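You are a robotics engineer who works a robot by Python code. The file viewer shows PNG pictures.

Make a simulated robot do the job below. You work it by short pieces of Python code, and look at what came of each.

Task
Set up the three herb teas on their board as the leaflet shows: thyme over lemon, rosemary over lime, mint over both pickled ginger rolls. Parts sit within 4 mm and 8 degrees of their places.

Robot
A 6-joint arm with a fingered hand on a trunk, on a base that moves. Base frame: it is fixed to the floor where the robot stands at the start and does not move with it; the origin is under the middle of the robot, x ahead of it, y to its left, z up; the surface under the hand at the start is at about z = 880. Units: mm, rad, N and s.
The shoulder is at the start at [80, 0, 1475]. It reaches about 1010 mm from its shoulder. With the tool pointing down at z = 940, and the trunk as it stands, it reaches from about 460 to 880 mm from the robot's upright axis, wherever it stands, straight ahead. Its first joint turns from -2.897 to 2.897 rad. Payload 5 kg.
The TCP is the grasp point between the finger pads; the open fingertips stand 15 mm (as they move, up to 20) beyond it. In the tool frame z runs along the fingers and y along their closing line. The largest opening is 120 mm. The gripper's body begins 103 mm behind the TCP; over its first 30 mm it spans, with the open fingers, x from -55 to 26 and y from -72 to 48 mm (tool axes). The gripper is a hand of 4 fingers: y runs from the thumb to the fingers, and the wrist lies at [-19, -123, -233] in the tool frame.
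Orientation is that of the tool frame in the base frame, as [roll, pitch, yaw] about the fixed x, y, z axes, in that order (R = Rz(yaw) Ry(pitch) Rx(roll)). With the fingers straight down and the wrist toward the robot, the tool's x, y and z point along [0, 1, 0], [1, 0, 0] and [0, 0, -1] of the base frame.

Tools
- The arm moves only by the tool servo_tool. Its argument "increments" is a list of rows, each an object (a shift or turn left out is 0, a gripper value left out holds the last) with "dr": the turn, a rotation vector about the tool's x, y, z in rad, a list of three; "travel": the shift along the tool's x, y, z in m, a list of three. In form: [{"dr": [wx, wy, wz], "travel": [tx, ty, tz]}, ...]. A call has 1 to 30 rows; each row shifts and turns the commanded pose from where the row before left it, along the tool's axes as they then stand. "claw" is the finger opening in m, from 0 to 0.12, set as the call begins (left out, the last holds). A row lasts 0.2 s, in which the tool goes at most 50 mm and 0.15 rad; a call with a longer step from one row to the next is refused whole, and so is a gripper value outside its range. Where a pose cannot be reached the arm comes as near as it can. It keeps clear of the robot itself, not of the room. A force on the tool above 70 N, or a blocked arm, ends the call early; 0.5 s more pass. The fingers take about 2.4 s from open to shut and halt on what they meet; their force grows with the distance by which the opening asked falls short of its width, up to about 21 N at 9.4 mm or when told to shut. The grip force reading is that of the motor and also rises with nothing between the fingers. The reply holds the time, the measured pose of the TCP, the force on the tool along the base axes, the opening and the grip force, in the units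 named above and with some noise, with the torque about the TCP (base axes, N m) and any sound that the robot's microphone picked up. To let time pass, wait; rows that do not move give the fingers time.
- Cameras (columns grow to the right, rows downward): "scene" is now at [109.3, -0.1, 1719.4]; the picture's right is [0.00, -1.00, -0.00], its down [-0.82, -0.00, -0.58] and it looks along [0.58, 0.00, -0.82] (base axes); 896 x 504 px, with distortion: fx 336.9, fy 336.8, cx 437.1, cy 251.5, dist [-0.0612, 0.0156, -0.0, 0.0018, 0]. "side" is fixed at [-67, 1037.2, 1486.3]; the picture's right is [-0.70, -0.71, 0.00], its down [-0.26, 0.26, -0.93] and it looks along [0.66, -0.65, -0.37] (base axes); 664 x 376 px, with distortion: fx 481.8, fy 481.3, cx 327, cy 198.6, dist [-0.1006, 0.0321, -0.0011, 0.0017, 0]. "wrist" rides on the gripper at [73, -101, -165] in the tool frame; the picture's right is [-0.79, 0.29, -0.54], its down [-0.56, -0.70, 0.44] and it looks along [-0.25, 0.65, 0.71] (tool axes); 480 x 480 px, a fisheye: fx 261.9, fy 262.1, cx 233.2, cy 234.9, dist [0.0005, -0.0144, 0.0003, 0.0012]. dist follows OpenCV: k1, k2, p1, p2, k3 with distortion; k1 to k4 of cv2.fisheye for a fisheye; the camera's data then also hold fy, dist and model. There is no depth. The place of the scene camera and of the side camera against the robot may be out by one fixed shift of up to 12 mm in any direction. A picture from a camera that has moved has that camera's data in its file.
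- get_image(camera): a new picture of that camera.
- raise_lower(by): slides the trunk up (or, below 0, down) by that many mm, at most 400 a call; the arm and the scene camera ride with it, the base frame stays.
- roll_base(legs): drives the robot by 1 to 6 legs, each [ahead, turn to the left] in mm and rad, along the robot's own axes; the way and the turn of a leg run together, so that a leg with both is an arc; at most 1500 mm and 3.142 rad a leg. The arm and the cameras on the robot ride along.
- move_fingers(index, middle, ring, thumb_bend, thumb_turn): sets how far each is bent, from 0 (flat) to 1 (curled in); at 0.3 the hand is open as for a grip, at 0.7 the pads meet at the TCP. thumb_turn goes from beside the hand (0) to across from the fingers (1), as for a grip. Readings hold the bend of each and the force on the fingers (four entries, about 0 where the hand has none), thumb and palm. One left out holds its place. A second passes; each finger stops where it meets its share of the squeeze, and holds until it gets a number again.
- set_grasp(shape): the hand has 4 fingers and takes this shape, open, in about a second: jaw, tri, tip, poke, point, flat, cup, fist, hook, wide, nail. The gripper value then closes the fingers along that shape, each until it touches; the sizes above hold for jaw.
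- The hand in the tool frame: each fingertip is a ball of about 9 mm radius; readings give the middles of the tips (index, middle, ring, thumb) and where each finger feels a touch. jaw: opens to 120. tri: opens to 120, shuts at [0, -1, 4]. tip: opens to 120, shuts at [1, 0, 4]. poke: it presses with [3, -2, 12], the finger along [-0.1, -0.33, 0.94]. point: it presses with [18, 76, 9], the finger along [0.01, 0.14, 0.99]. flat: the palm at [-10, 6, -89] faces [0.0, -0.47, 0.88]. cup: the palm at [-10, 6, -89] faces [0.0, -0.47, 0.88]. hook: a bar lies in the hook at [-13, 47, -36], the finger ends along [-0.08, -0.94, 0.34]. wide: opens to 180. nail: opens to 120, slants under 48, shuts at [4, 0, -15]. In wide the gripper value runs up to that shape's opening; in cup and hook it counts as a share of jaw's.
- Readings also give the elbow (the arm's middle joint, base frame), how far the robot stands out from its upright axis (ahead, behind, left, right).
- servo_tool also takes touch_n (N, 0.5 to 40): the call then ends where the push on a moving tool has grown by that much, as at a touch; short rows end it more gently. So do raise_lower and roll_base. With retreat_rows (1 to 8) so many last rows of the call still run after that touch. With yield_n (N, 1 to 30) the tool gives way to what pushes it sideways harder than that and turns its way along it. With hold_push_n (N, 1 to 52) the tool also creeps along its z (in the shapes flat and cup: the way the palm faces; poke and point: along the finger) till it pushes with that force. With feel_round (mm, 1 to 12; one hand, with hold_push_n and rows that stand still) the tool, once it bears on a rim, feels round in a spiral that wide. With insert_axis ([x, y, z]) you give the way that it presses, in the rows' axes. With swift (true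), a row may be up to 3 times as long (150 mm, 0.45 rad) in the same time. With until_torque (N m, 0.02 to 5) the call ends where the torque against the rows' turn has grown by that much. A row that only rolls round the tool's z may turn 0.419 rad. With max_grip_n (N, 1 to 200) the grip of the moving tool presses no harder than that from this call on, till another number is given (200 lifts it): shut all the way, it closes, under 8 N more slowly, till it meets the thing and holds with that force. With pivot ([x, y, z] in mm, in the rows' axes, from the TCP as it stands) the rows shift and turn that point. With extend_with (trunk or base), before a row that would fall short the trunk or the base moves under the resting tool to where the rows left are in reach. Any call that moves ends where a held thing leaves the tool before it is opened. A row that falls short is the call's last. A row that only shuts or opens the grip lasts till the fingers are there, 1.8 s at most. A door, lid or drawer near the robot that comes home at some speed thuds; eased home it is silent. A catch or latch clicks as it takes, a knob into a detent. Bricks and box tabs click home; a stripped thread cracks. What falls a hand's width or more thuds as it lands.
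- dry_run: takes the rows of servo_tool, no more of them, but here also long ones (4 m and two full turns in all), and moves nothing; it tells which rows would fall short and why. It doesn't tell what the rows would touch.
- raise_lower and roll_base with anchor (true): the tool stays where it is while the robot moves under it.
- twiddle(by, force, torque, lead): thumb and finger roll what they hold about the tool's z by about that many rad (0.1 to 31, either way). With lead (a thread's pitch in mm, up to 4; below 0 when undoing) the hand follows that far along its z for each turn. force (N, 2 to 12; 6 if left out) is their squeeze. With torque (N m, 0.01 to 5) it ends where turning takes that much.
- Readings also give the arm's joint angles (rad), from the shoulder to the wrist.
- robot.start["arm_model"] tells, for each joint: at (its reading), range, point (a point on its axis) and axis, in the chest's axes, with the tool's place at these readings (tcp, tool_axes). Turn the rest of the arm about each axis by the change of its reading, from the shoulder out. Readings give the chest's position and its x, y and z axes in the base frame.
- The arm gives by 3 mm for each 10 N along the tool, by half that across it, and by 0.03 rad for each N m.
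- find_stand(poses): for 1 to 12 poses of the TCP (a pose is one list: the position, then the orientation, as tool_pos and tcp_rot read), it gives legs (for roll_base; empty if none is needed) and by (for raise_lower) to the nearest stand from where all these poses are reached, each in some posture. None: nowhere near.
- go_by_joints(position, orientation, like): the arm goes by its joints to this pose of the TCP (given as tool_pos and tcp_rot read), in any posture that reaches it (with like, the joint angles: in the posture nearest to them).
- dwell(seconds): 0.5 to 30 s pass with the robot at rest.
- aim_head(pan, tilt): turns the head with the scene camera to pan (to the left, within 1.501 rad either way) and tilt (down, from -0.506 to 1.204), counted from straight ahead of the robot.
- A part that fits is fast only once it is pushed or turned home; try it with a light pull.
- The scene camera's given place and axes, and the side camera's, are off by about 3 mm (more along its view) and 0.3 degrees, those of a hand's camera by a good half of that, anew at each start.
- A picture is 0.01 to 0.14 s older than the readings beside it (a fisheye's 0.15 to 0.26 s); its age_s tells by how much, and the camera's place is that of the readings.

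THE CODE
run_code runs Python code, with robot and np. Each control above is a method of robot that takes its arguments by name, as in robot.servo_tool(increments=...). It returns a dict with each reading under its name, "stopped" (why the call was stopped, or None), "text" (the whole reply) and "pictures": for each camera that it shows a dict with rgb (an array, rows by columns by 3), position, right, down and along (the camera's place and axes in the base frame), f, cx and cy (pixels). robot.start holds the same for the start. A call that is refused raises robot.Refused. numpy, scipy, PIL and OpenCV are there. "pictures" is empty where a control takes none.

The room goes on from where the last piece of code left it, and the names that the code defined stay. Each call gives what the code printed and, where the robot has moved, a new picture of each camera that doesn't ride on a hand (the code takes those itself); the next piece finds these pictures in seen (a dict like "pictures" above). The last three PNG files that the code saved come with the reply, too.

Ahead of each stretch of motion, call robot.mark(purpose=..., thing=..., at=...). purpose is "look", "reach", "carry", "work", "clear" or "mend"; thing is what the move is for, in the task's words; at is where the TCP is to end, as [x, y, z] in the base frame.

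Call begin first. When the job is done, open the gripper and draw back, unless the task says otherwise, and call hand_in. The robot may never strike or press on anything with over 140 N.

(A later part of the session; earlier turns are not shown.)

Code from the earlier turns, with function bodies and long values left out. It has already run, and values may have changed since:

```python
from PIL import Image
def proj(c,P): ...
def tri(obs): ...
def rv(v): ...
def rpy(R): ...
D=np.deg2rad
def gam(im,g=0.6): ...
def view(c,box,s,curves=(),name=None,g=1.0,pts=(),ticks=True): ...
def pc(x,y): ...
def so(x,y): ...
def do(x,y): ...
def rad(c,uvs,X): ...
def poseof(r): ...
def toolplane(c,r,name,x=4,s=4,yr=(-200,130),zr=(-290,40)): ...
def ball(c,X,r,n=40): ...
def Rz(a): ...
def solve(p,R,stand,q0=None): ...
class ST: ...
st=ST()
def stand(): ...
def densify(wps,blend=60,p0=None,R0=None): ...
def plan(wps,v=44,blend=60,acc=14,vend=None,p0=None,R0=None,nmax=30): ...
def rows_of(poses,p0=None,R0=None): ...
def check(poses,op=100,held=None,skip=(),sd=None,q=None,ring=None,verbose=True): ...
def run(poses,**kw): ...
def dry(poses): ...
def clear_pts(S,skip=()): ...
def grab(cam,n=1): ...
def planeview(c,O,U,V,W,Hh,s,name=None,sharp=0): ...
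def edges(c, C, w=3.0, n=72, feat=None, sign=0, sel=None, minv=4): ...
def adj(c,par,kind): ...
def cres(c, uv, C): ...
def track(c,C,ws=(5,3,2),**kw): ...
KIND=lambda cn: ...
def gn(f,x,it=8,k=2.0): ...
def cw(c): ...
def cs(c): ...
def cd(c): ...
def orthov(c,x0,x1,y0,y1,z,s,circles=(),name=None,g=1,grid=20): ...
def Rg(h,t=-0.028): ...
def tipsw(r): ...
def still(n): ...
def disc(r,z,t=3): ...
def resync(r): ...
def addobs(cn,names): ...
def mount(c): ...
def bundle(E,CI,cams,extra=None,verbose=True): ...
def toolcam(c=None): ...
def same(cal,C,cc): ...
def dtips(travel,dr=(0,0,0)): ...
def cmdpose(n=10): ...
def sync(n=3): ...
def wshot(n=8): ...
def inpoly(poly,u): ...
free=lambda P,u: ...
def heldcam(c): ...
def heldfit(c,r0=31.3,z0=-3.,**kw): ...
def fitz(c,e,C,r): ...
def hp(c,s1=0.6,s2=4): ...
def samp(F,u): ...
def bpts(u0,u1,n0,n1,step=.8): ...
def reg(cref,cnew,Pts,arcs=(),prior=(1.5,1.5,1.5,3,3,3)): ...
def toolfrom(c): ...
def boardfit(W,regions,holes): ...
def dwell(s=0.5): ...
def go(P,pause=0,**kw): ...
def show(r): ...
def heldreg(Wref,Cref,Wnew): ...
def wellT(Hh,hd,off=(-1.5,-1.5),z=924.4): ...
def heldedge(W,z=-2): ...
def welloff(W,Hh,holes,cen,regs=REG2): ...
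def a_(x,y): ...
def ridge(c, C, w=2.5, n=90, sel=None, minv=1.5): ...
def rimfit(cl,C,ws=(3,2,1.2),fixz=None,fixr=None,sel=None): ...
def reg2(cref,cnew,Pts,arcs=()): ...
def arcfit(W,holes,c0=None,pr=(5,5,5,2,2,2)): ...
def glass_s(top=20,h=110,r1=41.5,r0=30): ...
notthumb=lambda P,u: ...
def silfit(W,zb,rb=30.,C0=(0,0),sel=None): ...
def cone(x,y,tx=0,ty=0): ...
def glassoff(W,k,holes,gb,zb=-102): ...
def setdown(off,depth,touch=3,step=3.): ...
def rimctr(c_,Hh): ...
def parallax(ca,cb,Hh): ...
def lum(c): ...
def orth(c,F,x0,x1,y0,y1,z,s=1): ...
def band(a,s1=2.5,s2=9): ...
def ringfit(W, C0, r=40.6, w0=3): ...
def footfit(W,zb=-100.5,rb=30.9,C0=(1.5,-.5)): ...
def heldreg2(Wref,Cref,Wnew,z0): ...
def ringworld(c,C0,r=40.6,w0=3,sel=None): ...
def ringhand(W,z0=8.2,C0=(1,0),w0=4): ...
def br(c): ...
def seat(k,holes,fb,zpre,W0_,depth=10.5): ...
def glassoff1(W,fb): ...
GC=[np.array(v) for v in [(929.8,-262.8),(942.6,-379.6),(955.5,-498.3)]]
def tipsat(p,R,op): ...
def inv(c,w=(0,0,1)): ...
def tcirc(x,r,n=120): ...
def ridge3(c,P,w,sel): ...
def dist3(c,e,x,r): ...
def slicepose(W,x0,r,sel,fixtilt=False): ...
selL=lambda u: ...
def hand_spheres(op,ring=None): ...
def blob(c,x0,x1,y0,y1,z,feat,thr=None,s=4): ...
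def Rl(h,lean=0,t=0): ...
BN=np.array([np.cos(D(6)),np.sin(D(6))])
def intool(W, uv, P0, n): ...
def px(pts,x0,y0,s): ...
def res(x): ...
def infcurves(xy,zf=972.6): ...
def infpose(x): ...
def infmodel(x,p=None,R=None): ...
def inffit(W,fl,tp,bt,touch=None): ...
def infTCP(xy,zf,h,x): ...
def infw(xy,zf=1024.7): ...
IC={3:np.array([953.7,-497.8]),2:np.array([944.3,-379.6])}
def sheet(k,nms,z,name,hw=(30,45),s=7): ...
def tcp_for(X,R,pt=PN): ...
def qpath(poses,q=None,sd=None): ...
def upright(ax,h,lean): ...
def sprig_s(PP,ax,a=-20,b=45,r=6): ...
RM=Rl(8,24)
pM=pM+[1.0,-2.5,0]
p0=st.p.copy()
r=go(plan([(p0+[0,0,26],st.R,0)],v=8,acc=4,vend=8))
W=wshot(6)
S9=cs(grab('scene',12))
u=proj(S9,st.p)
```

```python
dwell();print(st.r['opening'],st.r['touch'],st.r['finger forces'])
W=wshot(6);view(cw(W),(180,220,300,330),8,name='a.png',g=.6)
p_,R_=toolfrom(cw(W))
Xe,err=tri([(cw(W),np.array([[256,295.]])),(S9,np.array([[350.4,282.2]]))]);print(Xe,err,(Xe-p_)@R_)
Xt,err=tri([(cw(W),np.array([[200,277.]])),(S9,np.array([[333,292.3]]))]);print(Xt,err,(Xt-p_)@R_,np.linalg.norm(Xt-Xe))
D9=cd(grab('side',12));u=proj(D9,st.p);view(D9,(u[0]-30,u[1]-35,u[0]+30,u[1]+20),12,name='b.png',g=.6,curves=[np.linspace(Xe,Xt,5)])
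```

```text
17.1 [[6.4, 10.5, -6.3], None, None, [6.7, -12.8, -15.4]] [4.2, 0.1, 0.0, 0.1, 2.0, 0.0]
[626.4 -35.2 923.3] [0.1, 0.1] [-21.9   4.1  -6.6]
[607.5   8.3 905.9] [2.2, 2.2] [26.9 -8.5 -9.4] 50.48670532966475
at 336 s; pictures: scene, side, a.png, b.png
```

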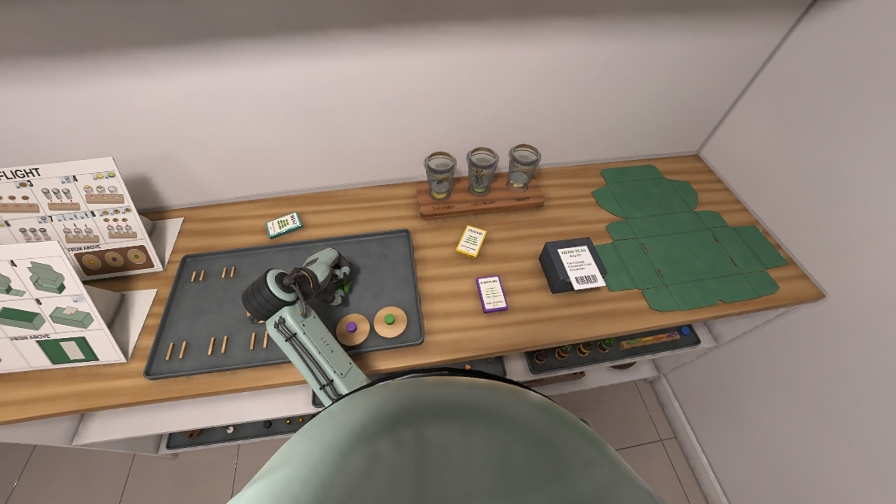

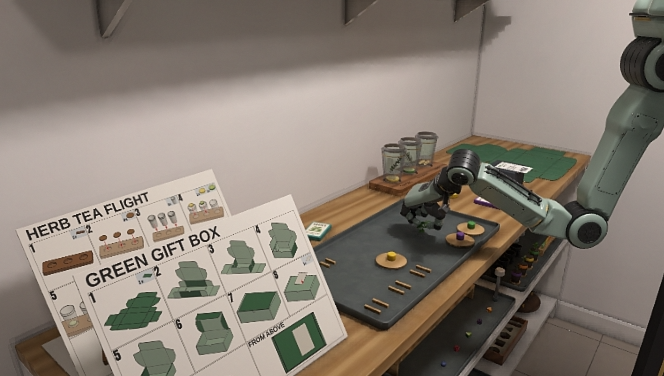

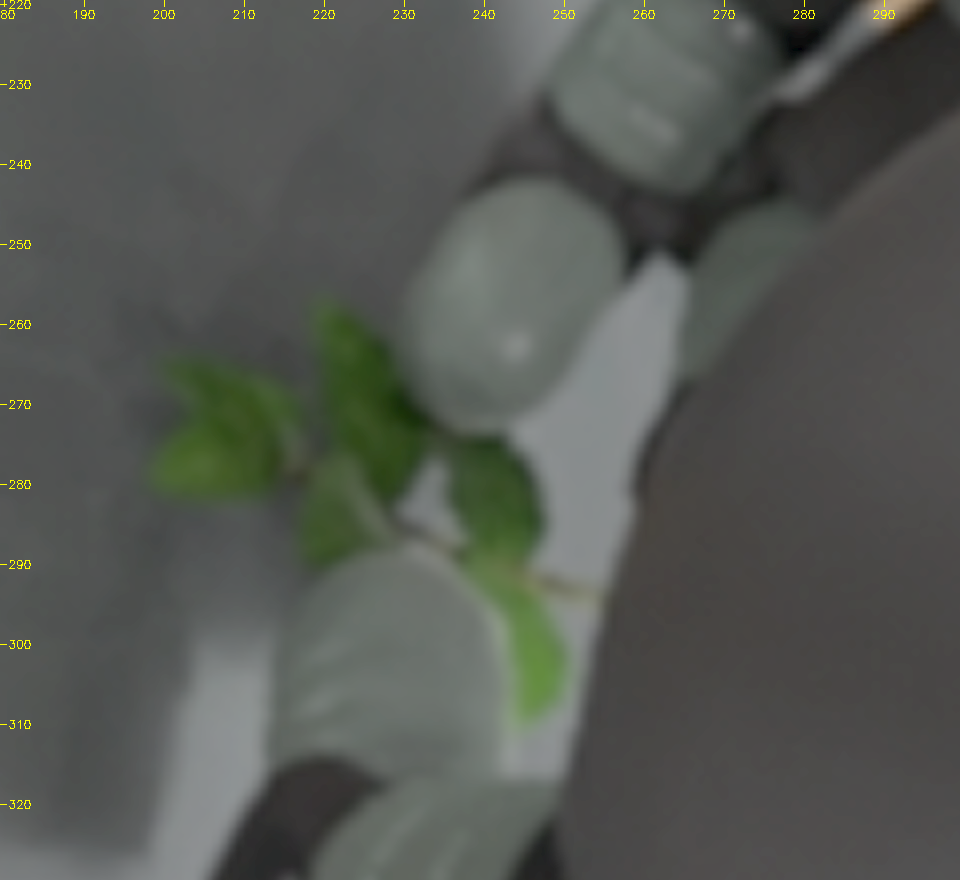

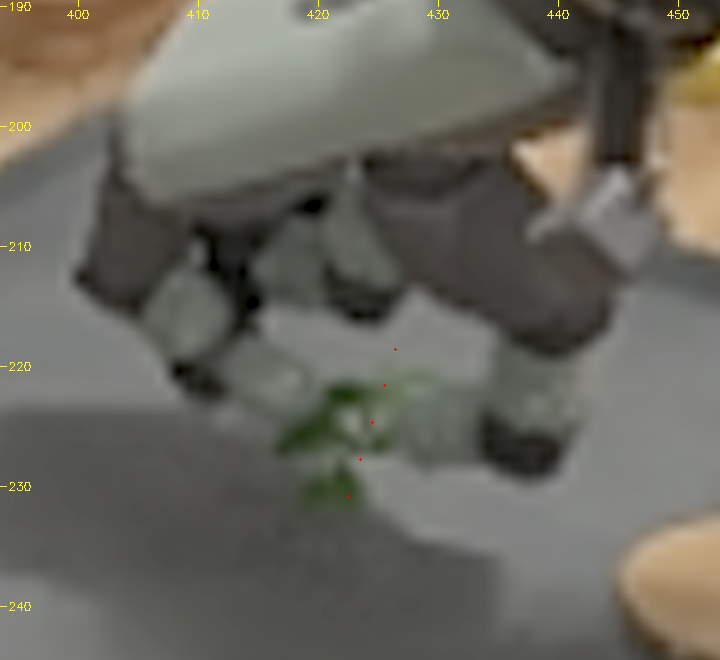

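```python
Wa=W
dwell(1.5);print(st.r['opening'],st.r['touch'],st.r['finger forces'],st.r['fingertips'])
W=wshot(6)
Image.fromarray(np.hstack([view(cw(w),(190,245,270,320),8,g=.6) for w in(Wa,W)])).save('a.png')
```

```text
17.1 [[5.9, 10.7, -7.3], None, None, [6.9, -12.8, -15.1]] [3.9, 0.0, 0.1, 0.1, 2.0, 0.0] [[3.7, 17.2, -14.0], [-11.0, -4.0, -64.0], [-33.5, -6.5, -72.7], [2.8, -20.7, -15.7]]
at 337 s; pictures: scene, side, a.png
```

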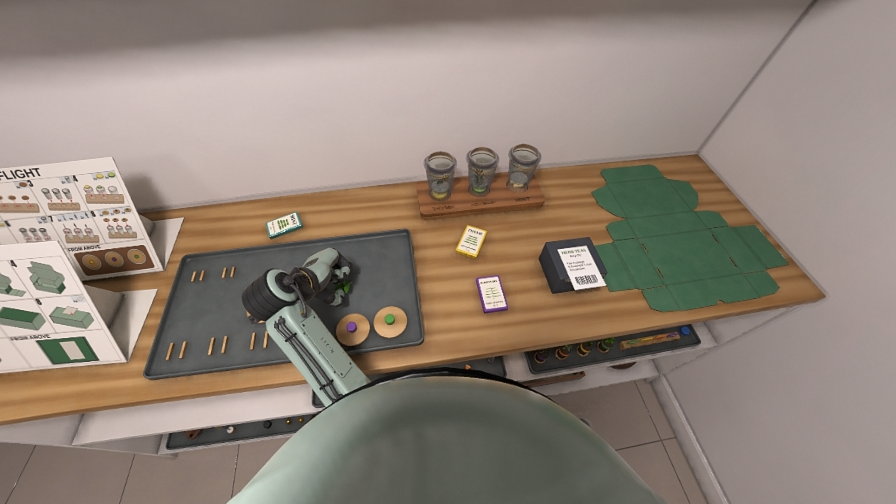

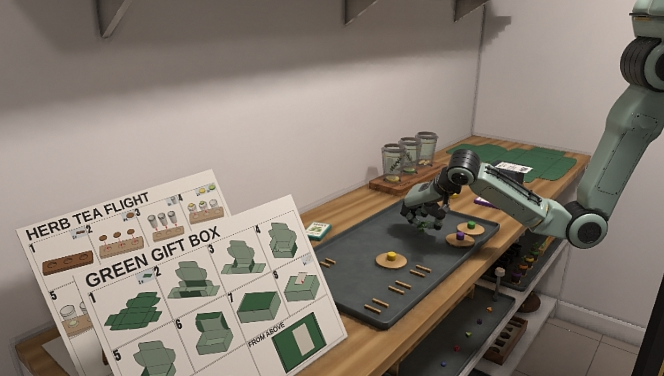

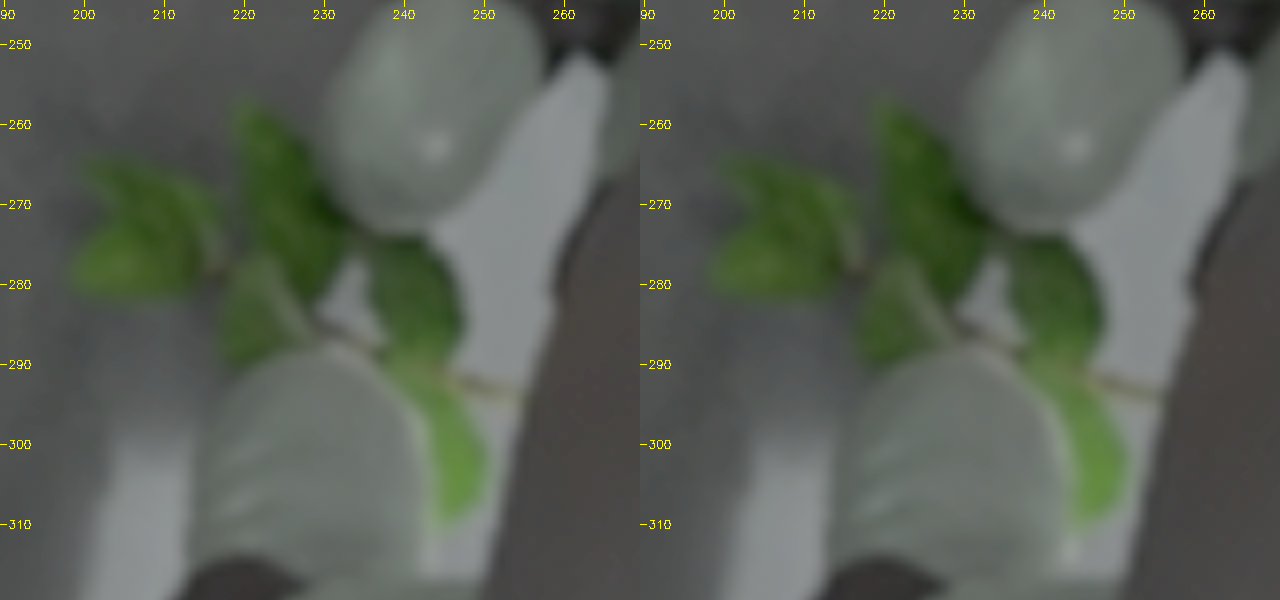

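```python
axM=np.array([-48,10.5,3.5]);axM/=np.linalg.norm(axM);CM=np.array([2.5,-1.5,-9])
hs=hand_spheres(40)
for lean in(-55,-62,-68,-75,-82):
  for roll in(0,10):
    R=Rl(-45,lean)@rv([0,0,D(roll)]);v=R@axM;out=[]
    for sh in(0,5):
        dirn=-(R@np.array([0,0,1.]))[:2];dirn/=np.linalg.norm(dirn)
        for z in np.arange(1040,1100,1.):
            p=np.r_[IC[3]+sh*dirn,z]-R@CM;c_=clear_pts(np.c_[hs[:,:3]@R.T+p,hs[:,3]])
            if min(c_['G3'],c_['C3'])>4: break
        out.append(z)
    print(lean,roll,'tilt %.0f'%np.rad2deg(np.arccos(-v[2])),out,(v[:2]*25).round(0),dirn.round(1))
```

```text
-55 0 tilt 33 [np.float64(1056.0), np.float64(1050.0)] [ -5. -13.] [-0.7 -0.7]
-55 10 tilt 31 [np.float64(1057.0), np.float64(1051.0)] [ -8. -10.] [-0.7 -0.7]
-62 0 tilt 27 [np.float64(1063.0), np.float64(1056.0)] [ -3. -11.] [-0.7 -0.7]
-62 10 tilt 24 [np.float64(1064.0), np.float64(1058.0)] [-6. -8.] [-0.7 -0.7]
-68 0 tilt 22 [np.float64(1069.0), np.float64(1065.0)] [-2. -9.] [-0.7 -0.7]
-68 10 tilt 18 [np.float64(1070.0), np.float64(1066.0)] [-5. -6.] [-0.7 -0.7]
-75 0 tilt 16 [np.float64(1076.0), np.float64(1073.0)] [ 1. -7.] [-0.7 -0.7]
-75 10 tilt 11 [np.float64(1077.0), np.float64(1074.0)] [-3. -4.] [-0.7 -0.7]
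-82 0 tilt 13 [np.float64(1081.0), np.float64(1080.0)] [ 3. -5.] [-0.7 -0.7]
-82 10 tilt 5 [np.float64(1084.0), np.float64(1081.0)] [-0. -2.] [-0.7 -0.7]
at 337 s; pictures: none, as the robot has not moved
```

```python
RR=Rl(-45,-64)@rv([0,0,D(5)]);dirn=np.array([-.707,-.707])
pr=np.r_[IC[3]+3*dirn,1061]-RR@CM;print(pr)
P=plan([(p0+[16,-24,90],Rl(4,15),45),(np.array([800,-300,1095]),Rl(-25,-30),90),(pr+[-4,3,36],RR,22),(pr,RR,0)],v=36,acc=9,vend=5)
q=check(P,18);check(P,18,held=sprig_s(CM,axM,a=-20,b=20,r=12));check(P[-1:],42,q=q);print([p.round(0) for p,R in P][-10:]);print(qpath(P)[0].round(2)[::3])
```

```text
[ 957.4 -495.9 1054.7]
24 rows; ik err 0.0 q4 1.10..2.19 q6 -1.79..-0.90 q2min 0.15 dqmax 0.11 | near: {'hand-G3': (6, 23), 'hand-C3': (3, 23)}
24 rows; ik err 0.0 q4 1.10..2.19 q6 -1.79..-0.90 q2min 0.15 dqmax 0.11 | near: {'hand-G3': (6, 23), 'hand-C3': (3, 23), 'held-G3': (5, 23), 'held-C3': (-3, 23), 'held-top': (26, 0)}
1 rows; ik err 0.0 q4 1.10..1.10 q6 -0.90..-0.90 q2min 0.71 dqmax 0.00 | near: {'hand-G3': (6, 0), 'hand-C3': (3, 0)}
[array([ 850., -363., 1094.]), array([ 872., -390., 1093.]), array([ 894., -418., 1092.]), array([ 914., -443., 1092.]), array([ 931., -465., 1091.]), array([ 946., -483., 1091.]), array([ 954., -493., 1079.]), array([ 956., -495., 1066.]), array([ 957., -496., 1058.]), array([ 957., -496., 1055.])]
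[[-0.7  0.1  0.   2.  -0.6 -1.7  0.2]
 [-0.6  0.2  0.   2.1 -0.5 -1.8  0.2]
 [-0.2  0.3  0.   2.2 -0.2 -1.8  0.2]
 [ 0.1  0.4  0.   2.1  0.1 -1.8  0.3]
 [ 0.3  0.5  0.   1.9  0.3 -1.6  0.5]
 [ 0.4  0.6  0.   1.7  0.5 -1.4  0.6]
 [ 0.5  0.7  0.   1.3  0.6 -1.1  0.6]
 [ 0.5  0.7  0.   1.1  0.7 -0.9  0.6]]
at 337 s; pictures: none, as the robot has not moved
```

```python
pr=pr+[0,0,4]
P=plan([(p0+[16,-24,90],Rl(4,15),45),(np.array([800,-300,1095]),Rl(-25,-30),90),(pr+[-4,3,34],RR,22),(pr,RR,0)],v=36,acc=9,vend=5)
r=go(P,pause=1);print(r['fingertips'])
W=wshot(6);WM4=W
view(cw(W),(150,200,350,400),5,curves=infw(IC[3],1023.5)[1:],name='a.png',g=.7)
D9=cd(grab('side',12));u=proj(D9,np.r_[IC[3],1020]);view(D9,(u[0]-35,u[1]-35,u[0]+35,u[1]+35),11,name='b.png',g=.8)
S9=cs(grab('scene',10));u=proj(S9,np.r_[IC[3],1020]);view(S9,(u[0]-35,u[1]-35,u[0]+35,u[1]+35),11,name='c.png',g=.8)
```

```text
t 341.5 pos [924.2, -461.1, 1095.0] err [-33.2  34.8  36.3] F [-0.1, -0.2, 0.6] open 1.4 grip 0.1 ff [0.1, 0.0, 0.0, 0.0, 0.0, 0.1] cz 1386.2 STOP stopped in row 21: the held thing left the tool; the commanded pose is now the measured one {'stopped in row 21': 'the held thing left the tool; the commanded pose is now the measured one'}
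[[4.3, 9.0, -13.6], [-11.3, -4.0, -55.9], [-33.5, -8.8, -66.6], [3.1, -12.3, -16.6]]
at 341 s; pictures: scene, side, a.png, b.png, c.png
```

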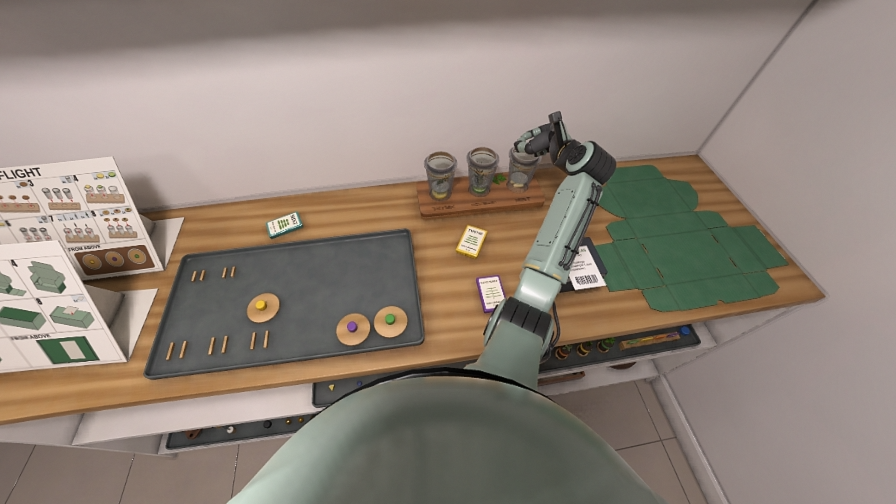

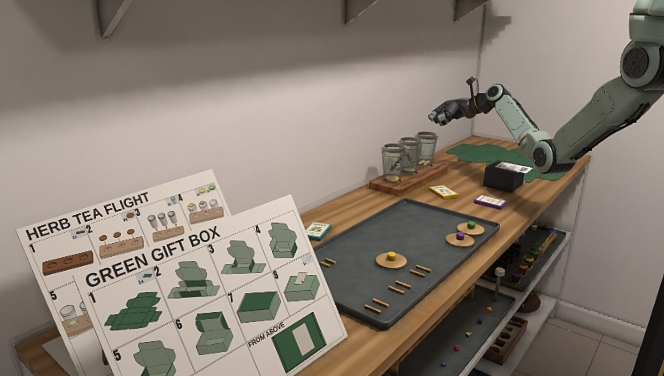

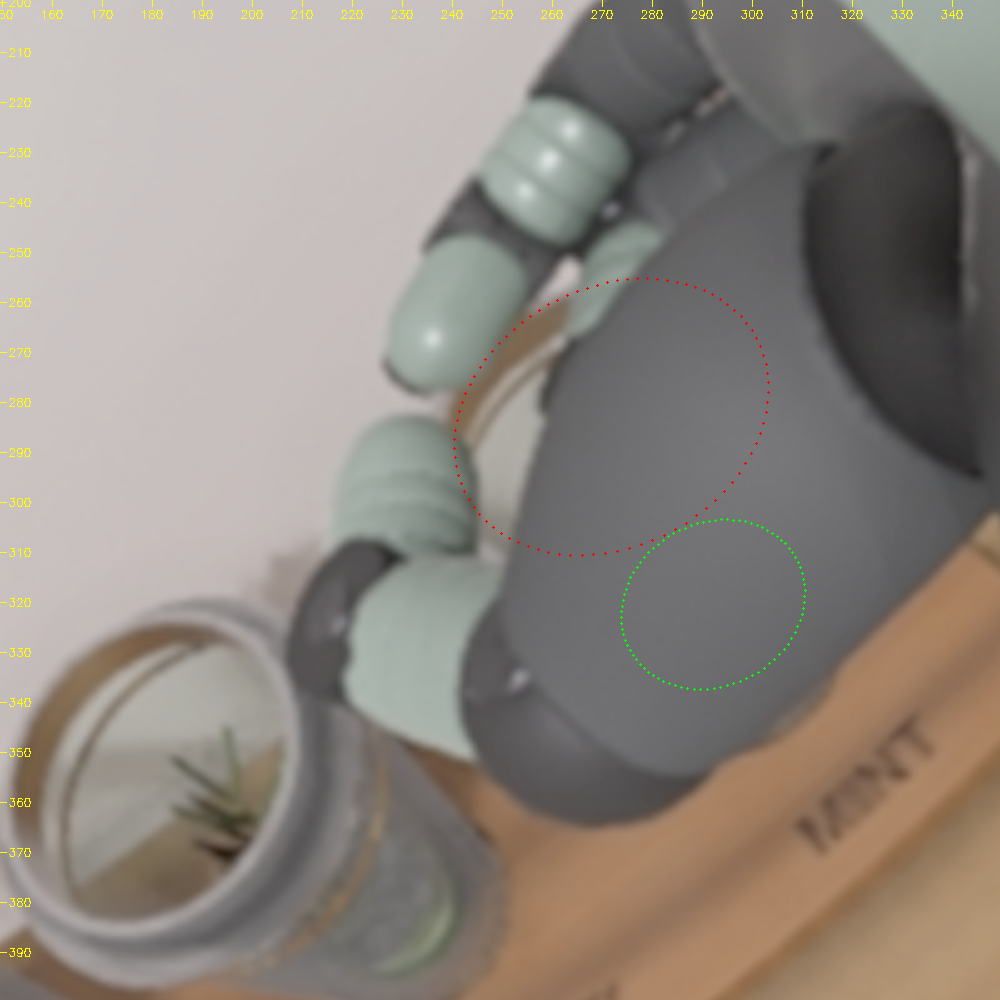

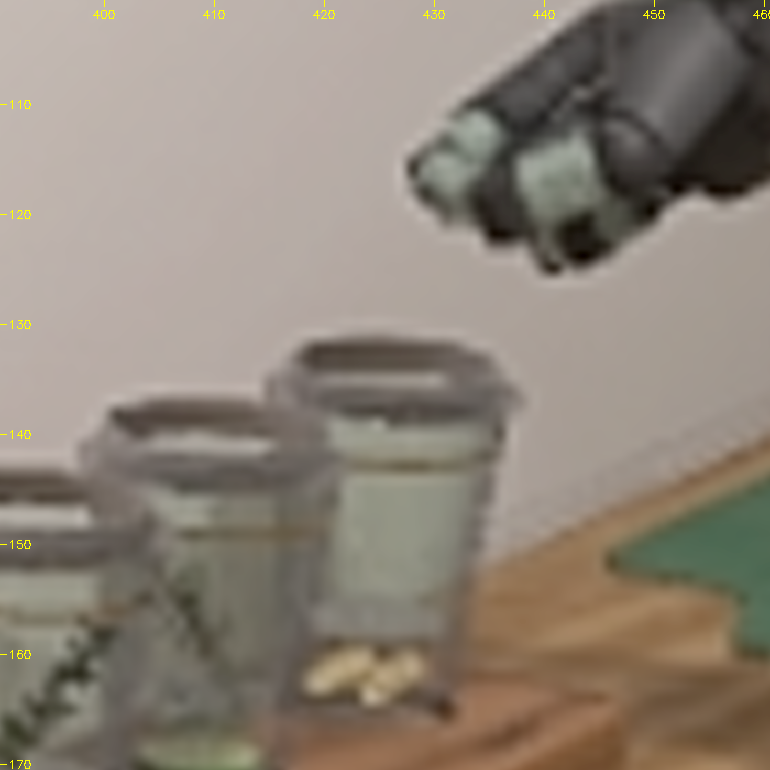

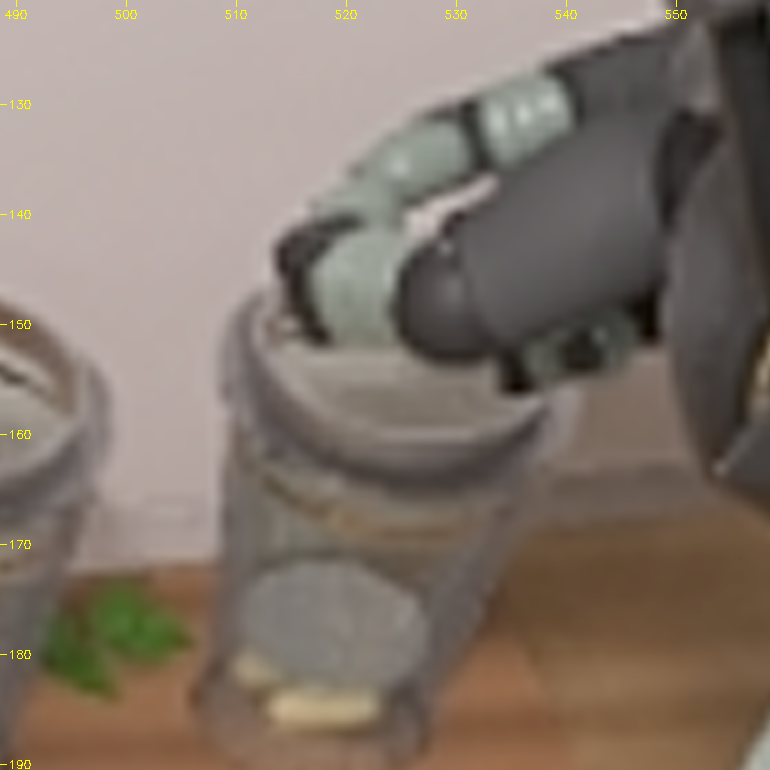

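```python
sync()
S10=cs(grab('scene',20));D10=cd(grab('side',12))
cir=[(*GC[1],31),(*GC[2],31),(*IC[2],45.5),(*IC[3],45.5)]
orthov(S10,860,1040,-560,-320,910,5,circles=cir,grid=20,name='a.png',g=.8)
view(cw(W),(0,0,480,480),2,name='b.png',g=.8)
view(S10,(480,160,520,200),22,name='c.png',g=.8)
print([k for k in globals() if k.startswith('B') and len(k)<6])
```

```text
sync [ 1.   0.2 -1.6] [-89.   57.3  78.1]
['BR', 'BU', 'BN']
at 341 s; pictures: scene, side, a.png, b.png, c.png
```

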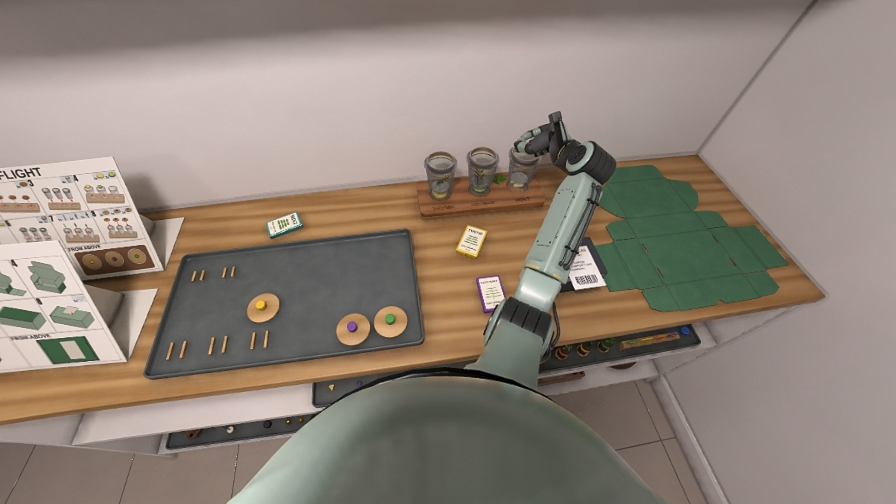

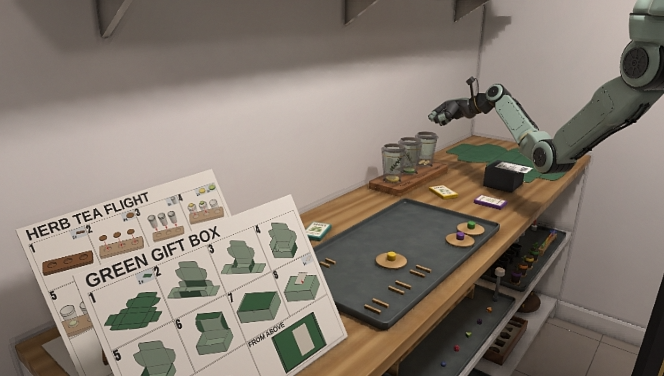

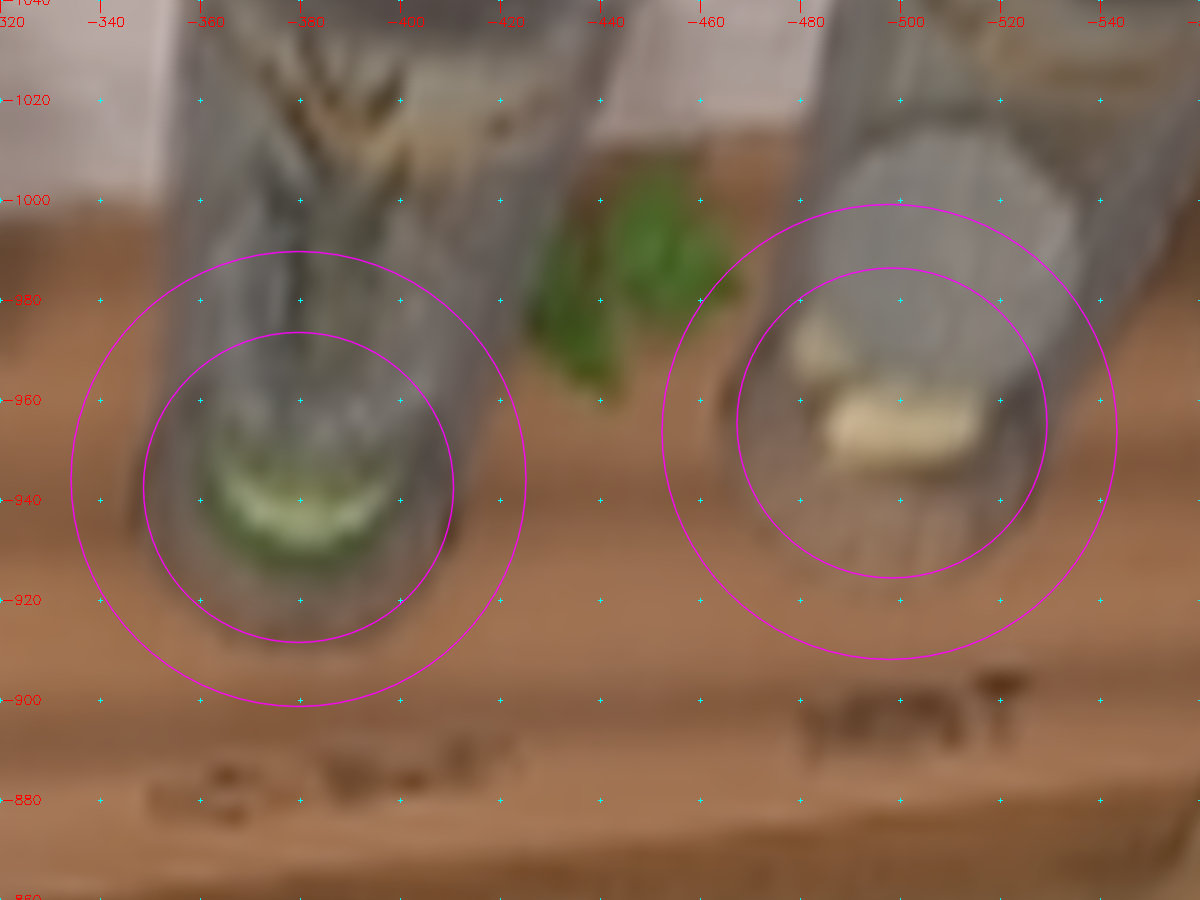

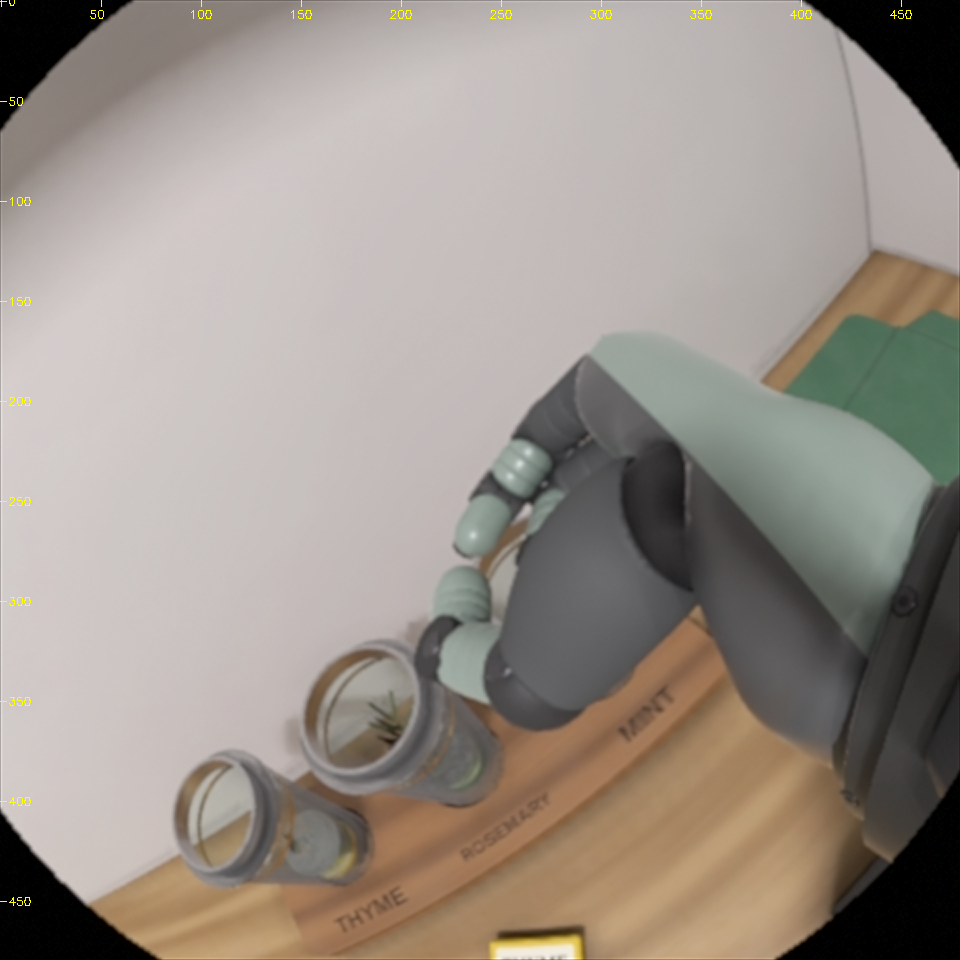

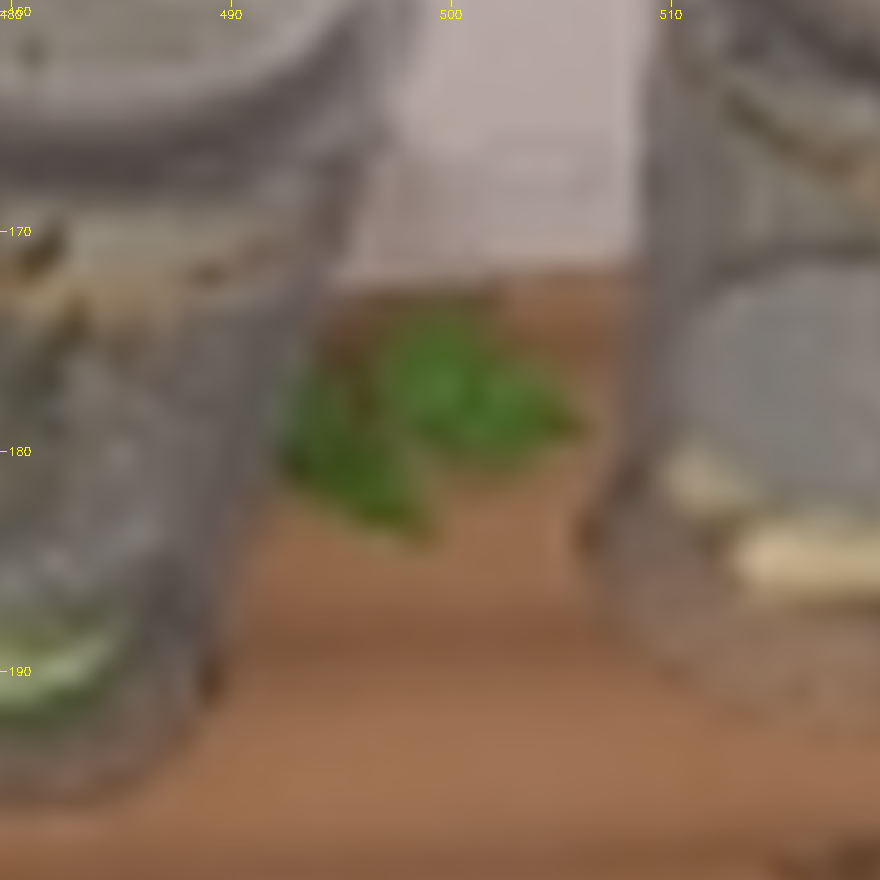

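```python
MID=(np.array(GC[1])+np.array(GC[2]))/2;BUu=np.array([np.sin(D(6)),-np.cos(D(6))])
def bw(u,n,z): return np.r_[MID+u*BUu+n*BN,z]
def wb(X): X=np.asarray(X);return np.stack([(X[...,:2]-MID)@BUu,(X[...,:2]-MID)@BN,X[...,2]],-1)
print(MID,wb(np.array([[982,-446,910],[960,-442,910],[985,-428,910],[982,-468,910],[1008,-452,910]])).round(0))
p0=st.p.copy();R0_=st.R.copy()
RS=Rg(-6,D(12));ps=np.array([745,-425,975.])
P=plan([(p0+[-90,10,0],Rl(-30,-38),50),(ps,RS,0)],v=40,acc=12,vend=10)
check(P,4);print([p.round(0) for p,R in P]);print(RS.round(2))
orthov(S10,560,900,-600,-240,890,3,grid=20,name='a.png',g=.8)
```

```text
[ 949. -439.] [[ 10.  32. 910.]
 [  4.  11. 910.]
 [ -7.  37. 910.]
 [ 32.  30. 910.]
 [ 19.  57. 910.]]
14 rows; ik err 0.0 q4 1.39..1.68 q6 -1.79..-1.16 q2min 0.54 dqmax 0.10 | near: {}
[array([ 918., -460., 1093.]), array([ 903., -458., 1093.]), array([ 881., -456., 1093.]), array([ 857., -453., 1093.]), array([ 837., -450., 1088.]), array([ 822., -447., 1075.]), array([ 809., -443., 1059.]), array([ 797., -440., 1043.]), array([ 784., -436., 1027.]), array([ 772., -433., 1011.]), array([ 761., -430.,  996.]), array([ 752., -427.,  985.]), array([ 747., -426.,  978.]), array([ 745., -425.,  975.])]
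[[ 0.1  1.  -0.2]
 [ 1.  -0.1  0. ]
 [ 0.  -0.2 -1. ]]
at 341 s; pictures: a.png
```

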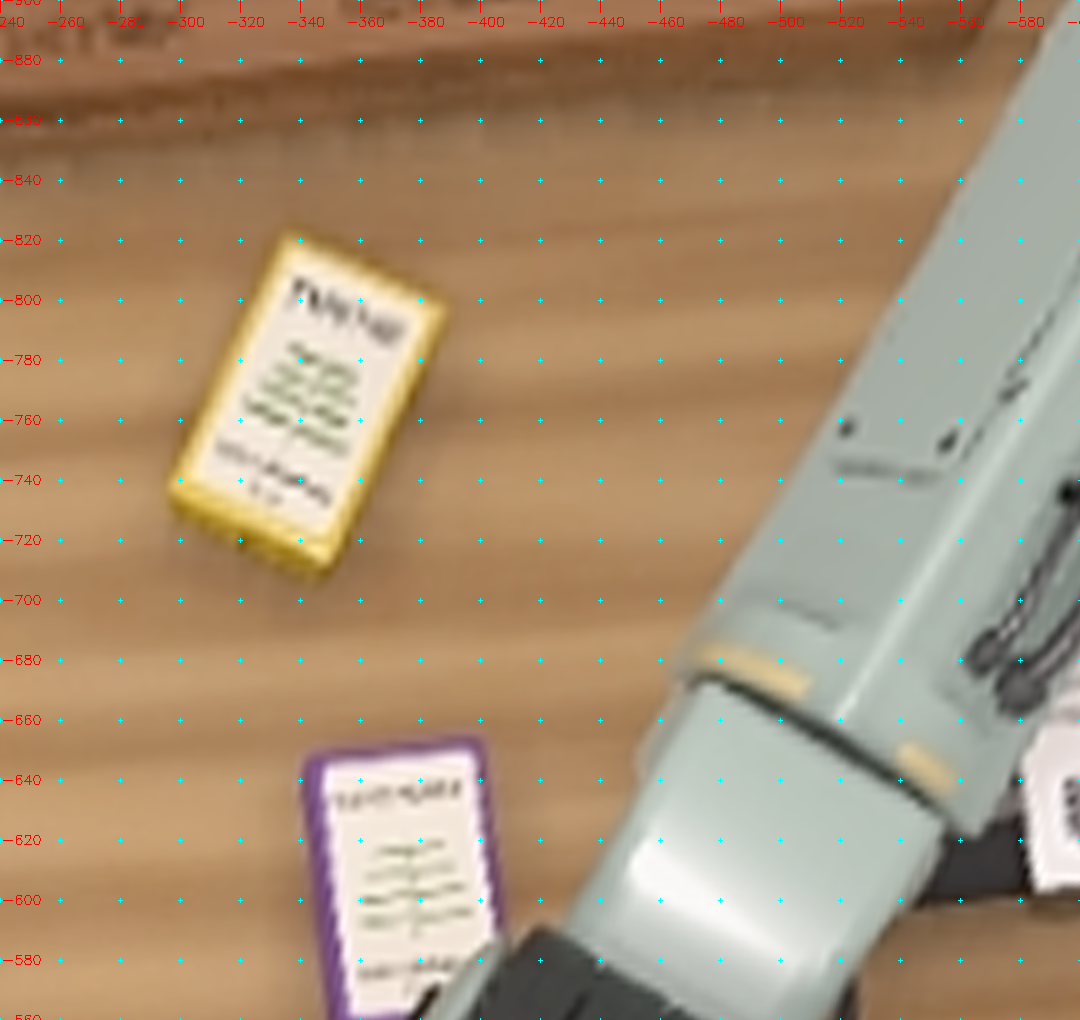

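```python
robot.mark(purpose='mend',thing='mint sprig',at=list(bw(15,30,920)-RS@np.array([10,127,-45.])))
r=go(P)
r=robot.move_fingers(index=0.0,middle=1.0,ring=1.0,thumb_bend=0.0,thumb_turn=0.0);resync(r);dwell(1.0);print(st.r['fingertips'],st.r['bend'])
W=wshot(8);WF=W
view(cw(W),(60,60,420,420),3,name='a.png',g=.8)
D10=cd(grab('side',12));u=proj(D10,st.p+[30,0,40]);view(D10,(u[0]-60,u[1]-55,u[0]+50,u[1]+40),9,name='b.png',g=.8)
S10=cs(grab('scene',12));u=proj(S10,st.p+[60,0,40]);view(S10,(u[0]-60,u[1]-60,u[0]+60,u[1]+50),8,name='c.png',g=.8)
```

```text
t 344.7 pos [745.9, -426.3, 974.3] err [ 0.9 -1.3 -0.7] F [0.9, 0.6, 0.3] open 0.0 grip 5.4 ff [0.1, 0.0, 0.1, 0.0, 0.1, 0.0] cz 1385.9  
t 345.9 pos [746.1, -426.4, 974.6] err [ 1.1 -1.4 -0.4] F [0.3, 0.5, -0.8] open 25.7 grip 0.1 ff [0.0, 0.0, 0.1, 0.0, 0.0, 0.0] cz 1385.9  {'mean force': [0.19, -0.08, 0.05]}
[98.3, -222.5, -0.046] [725.0, 296.0, 338.0, 338.0] [0.36, 0.527, 0.0, 1.691, 0.129, -1.796, -0.244] [400.0, -321.4, 1054.4]
[[8.2, 20.9, -5.6], [-12.5, -8.2, -67.8], [-33.3, -11.0, -74.8], [6.1, -42.7, -3.2]] [0.7, 1.0, 1.0, 0.43, 1.0]
at 347 s; pictures: scene, side, a.png, b.png, c.png
```

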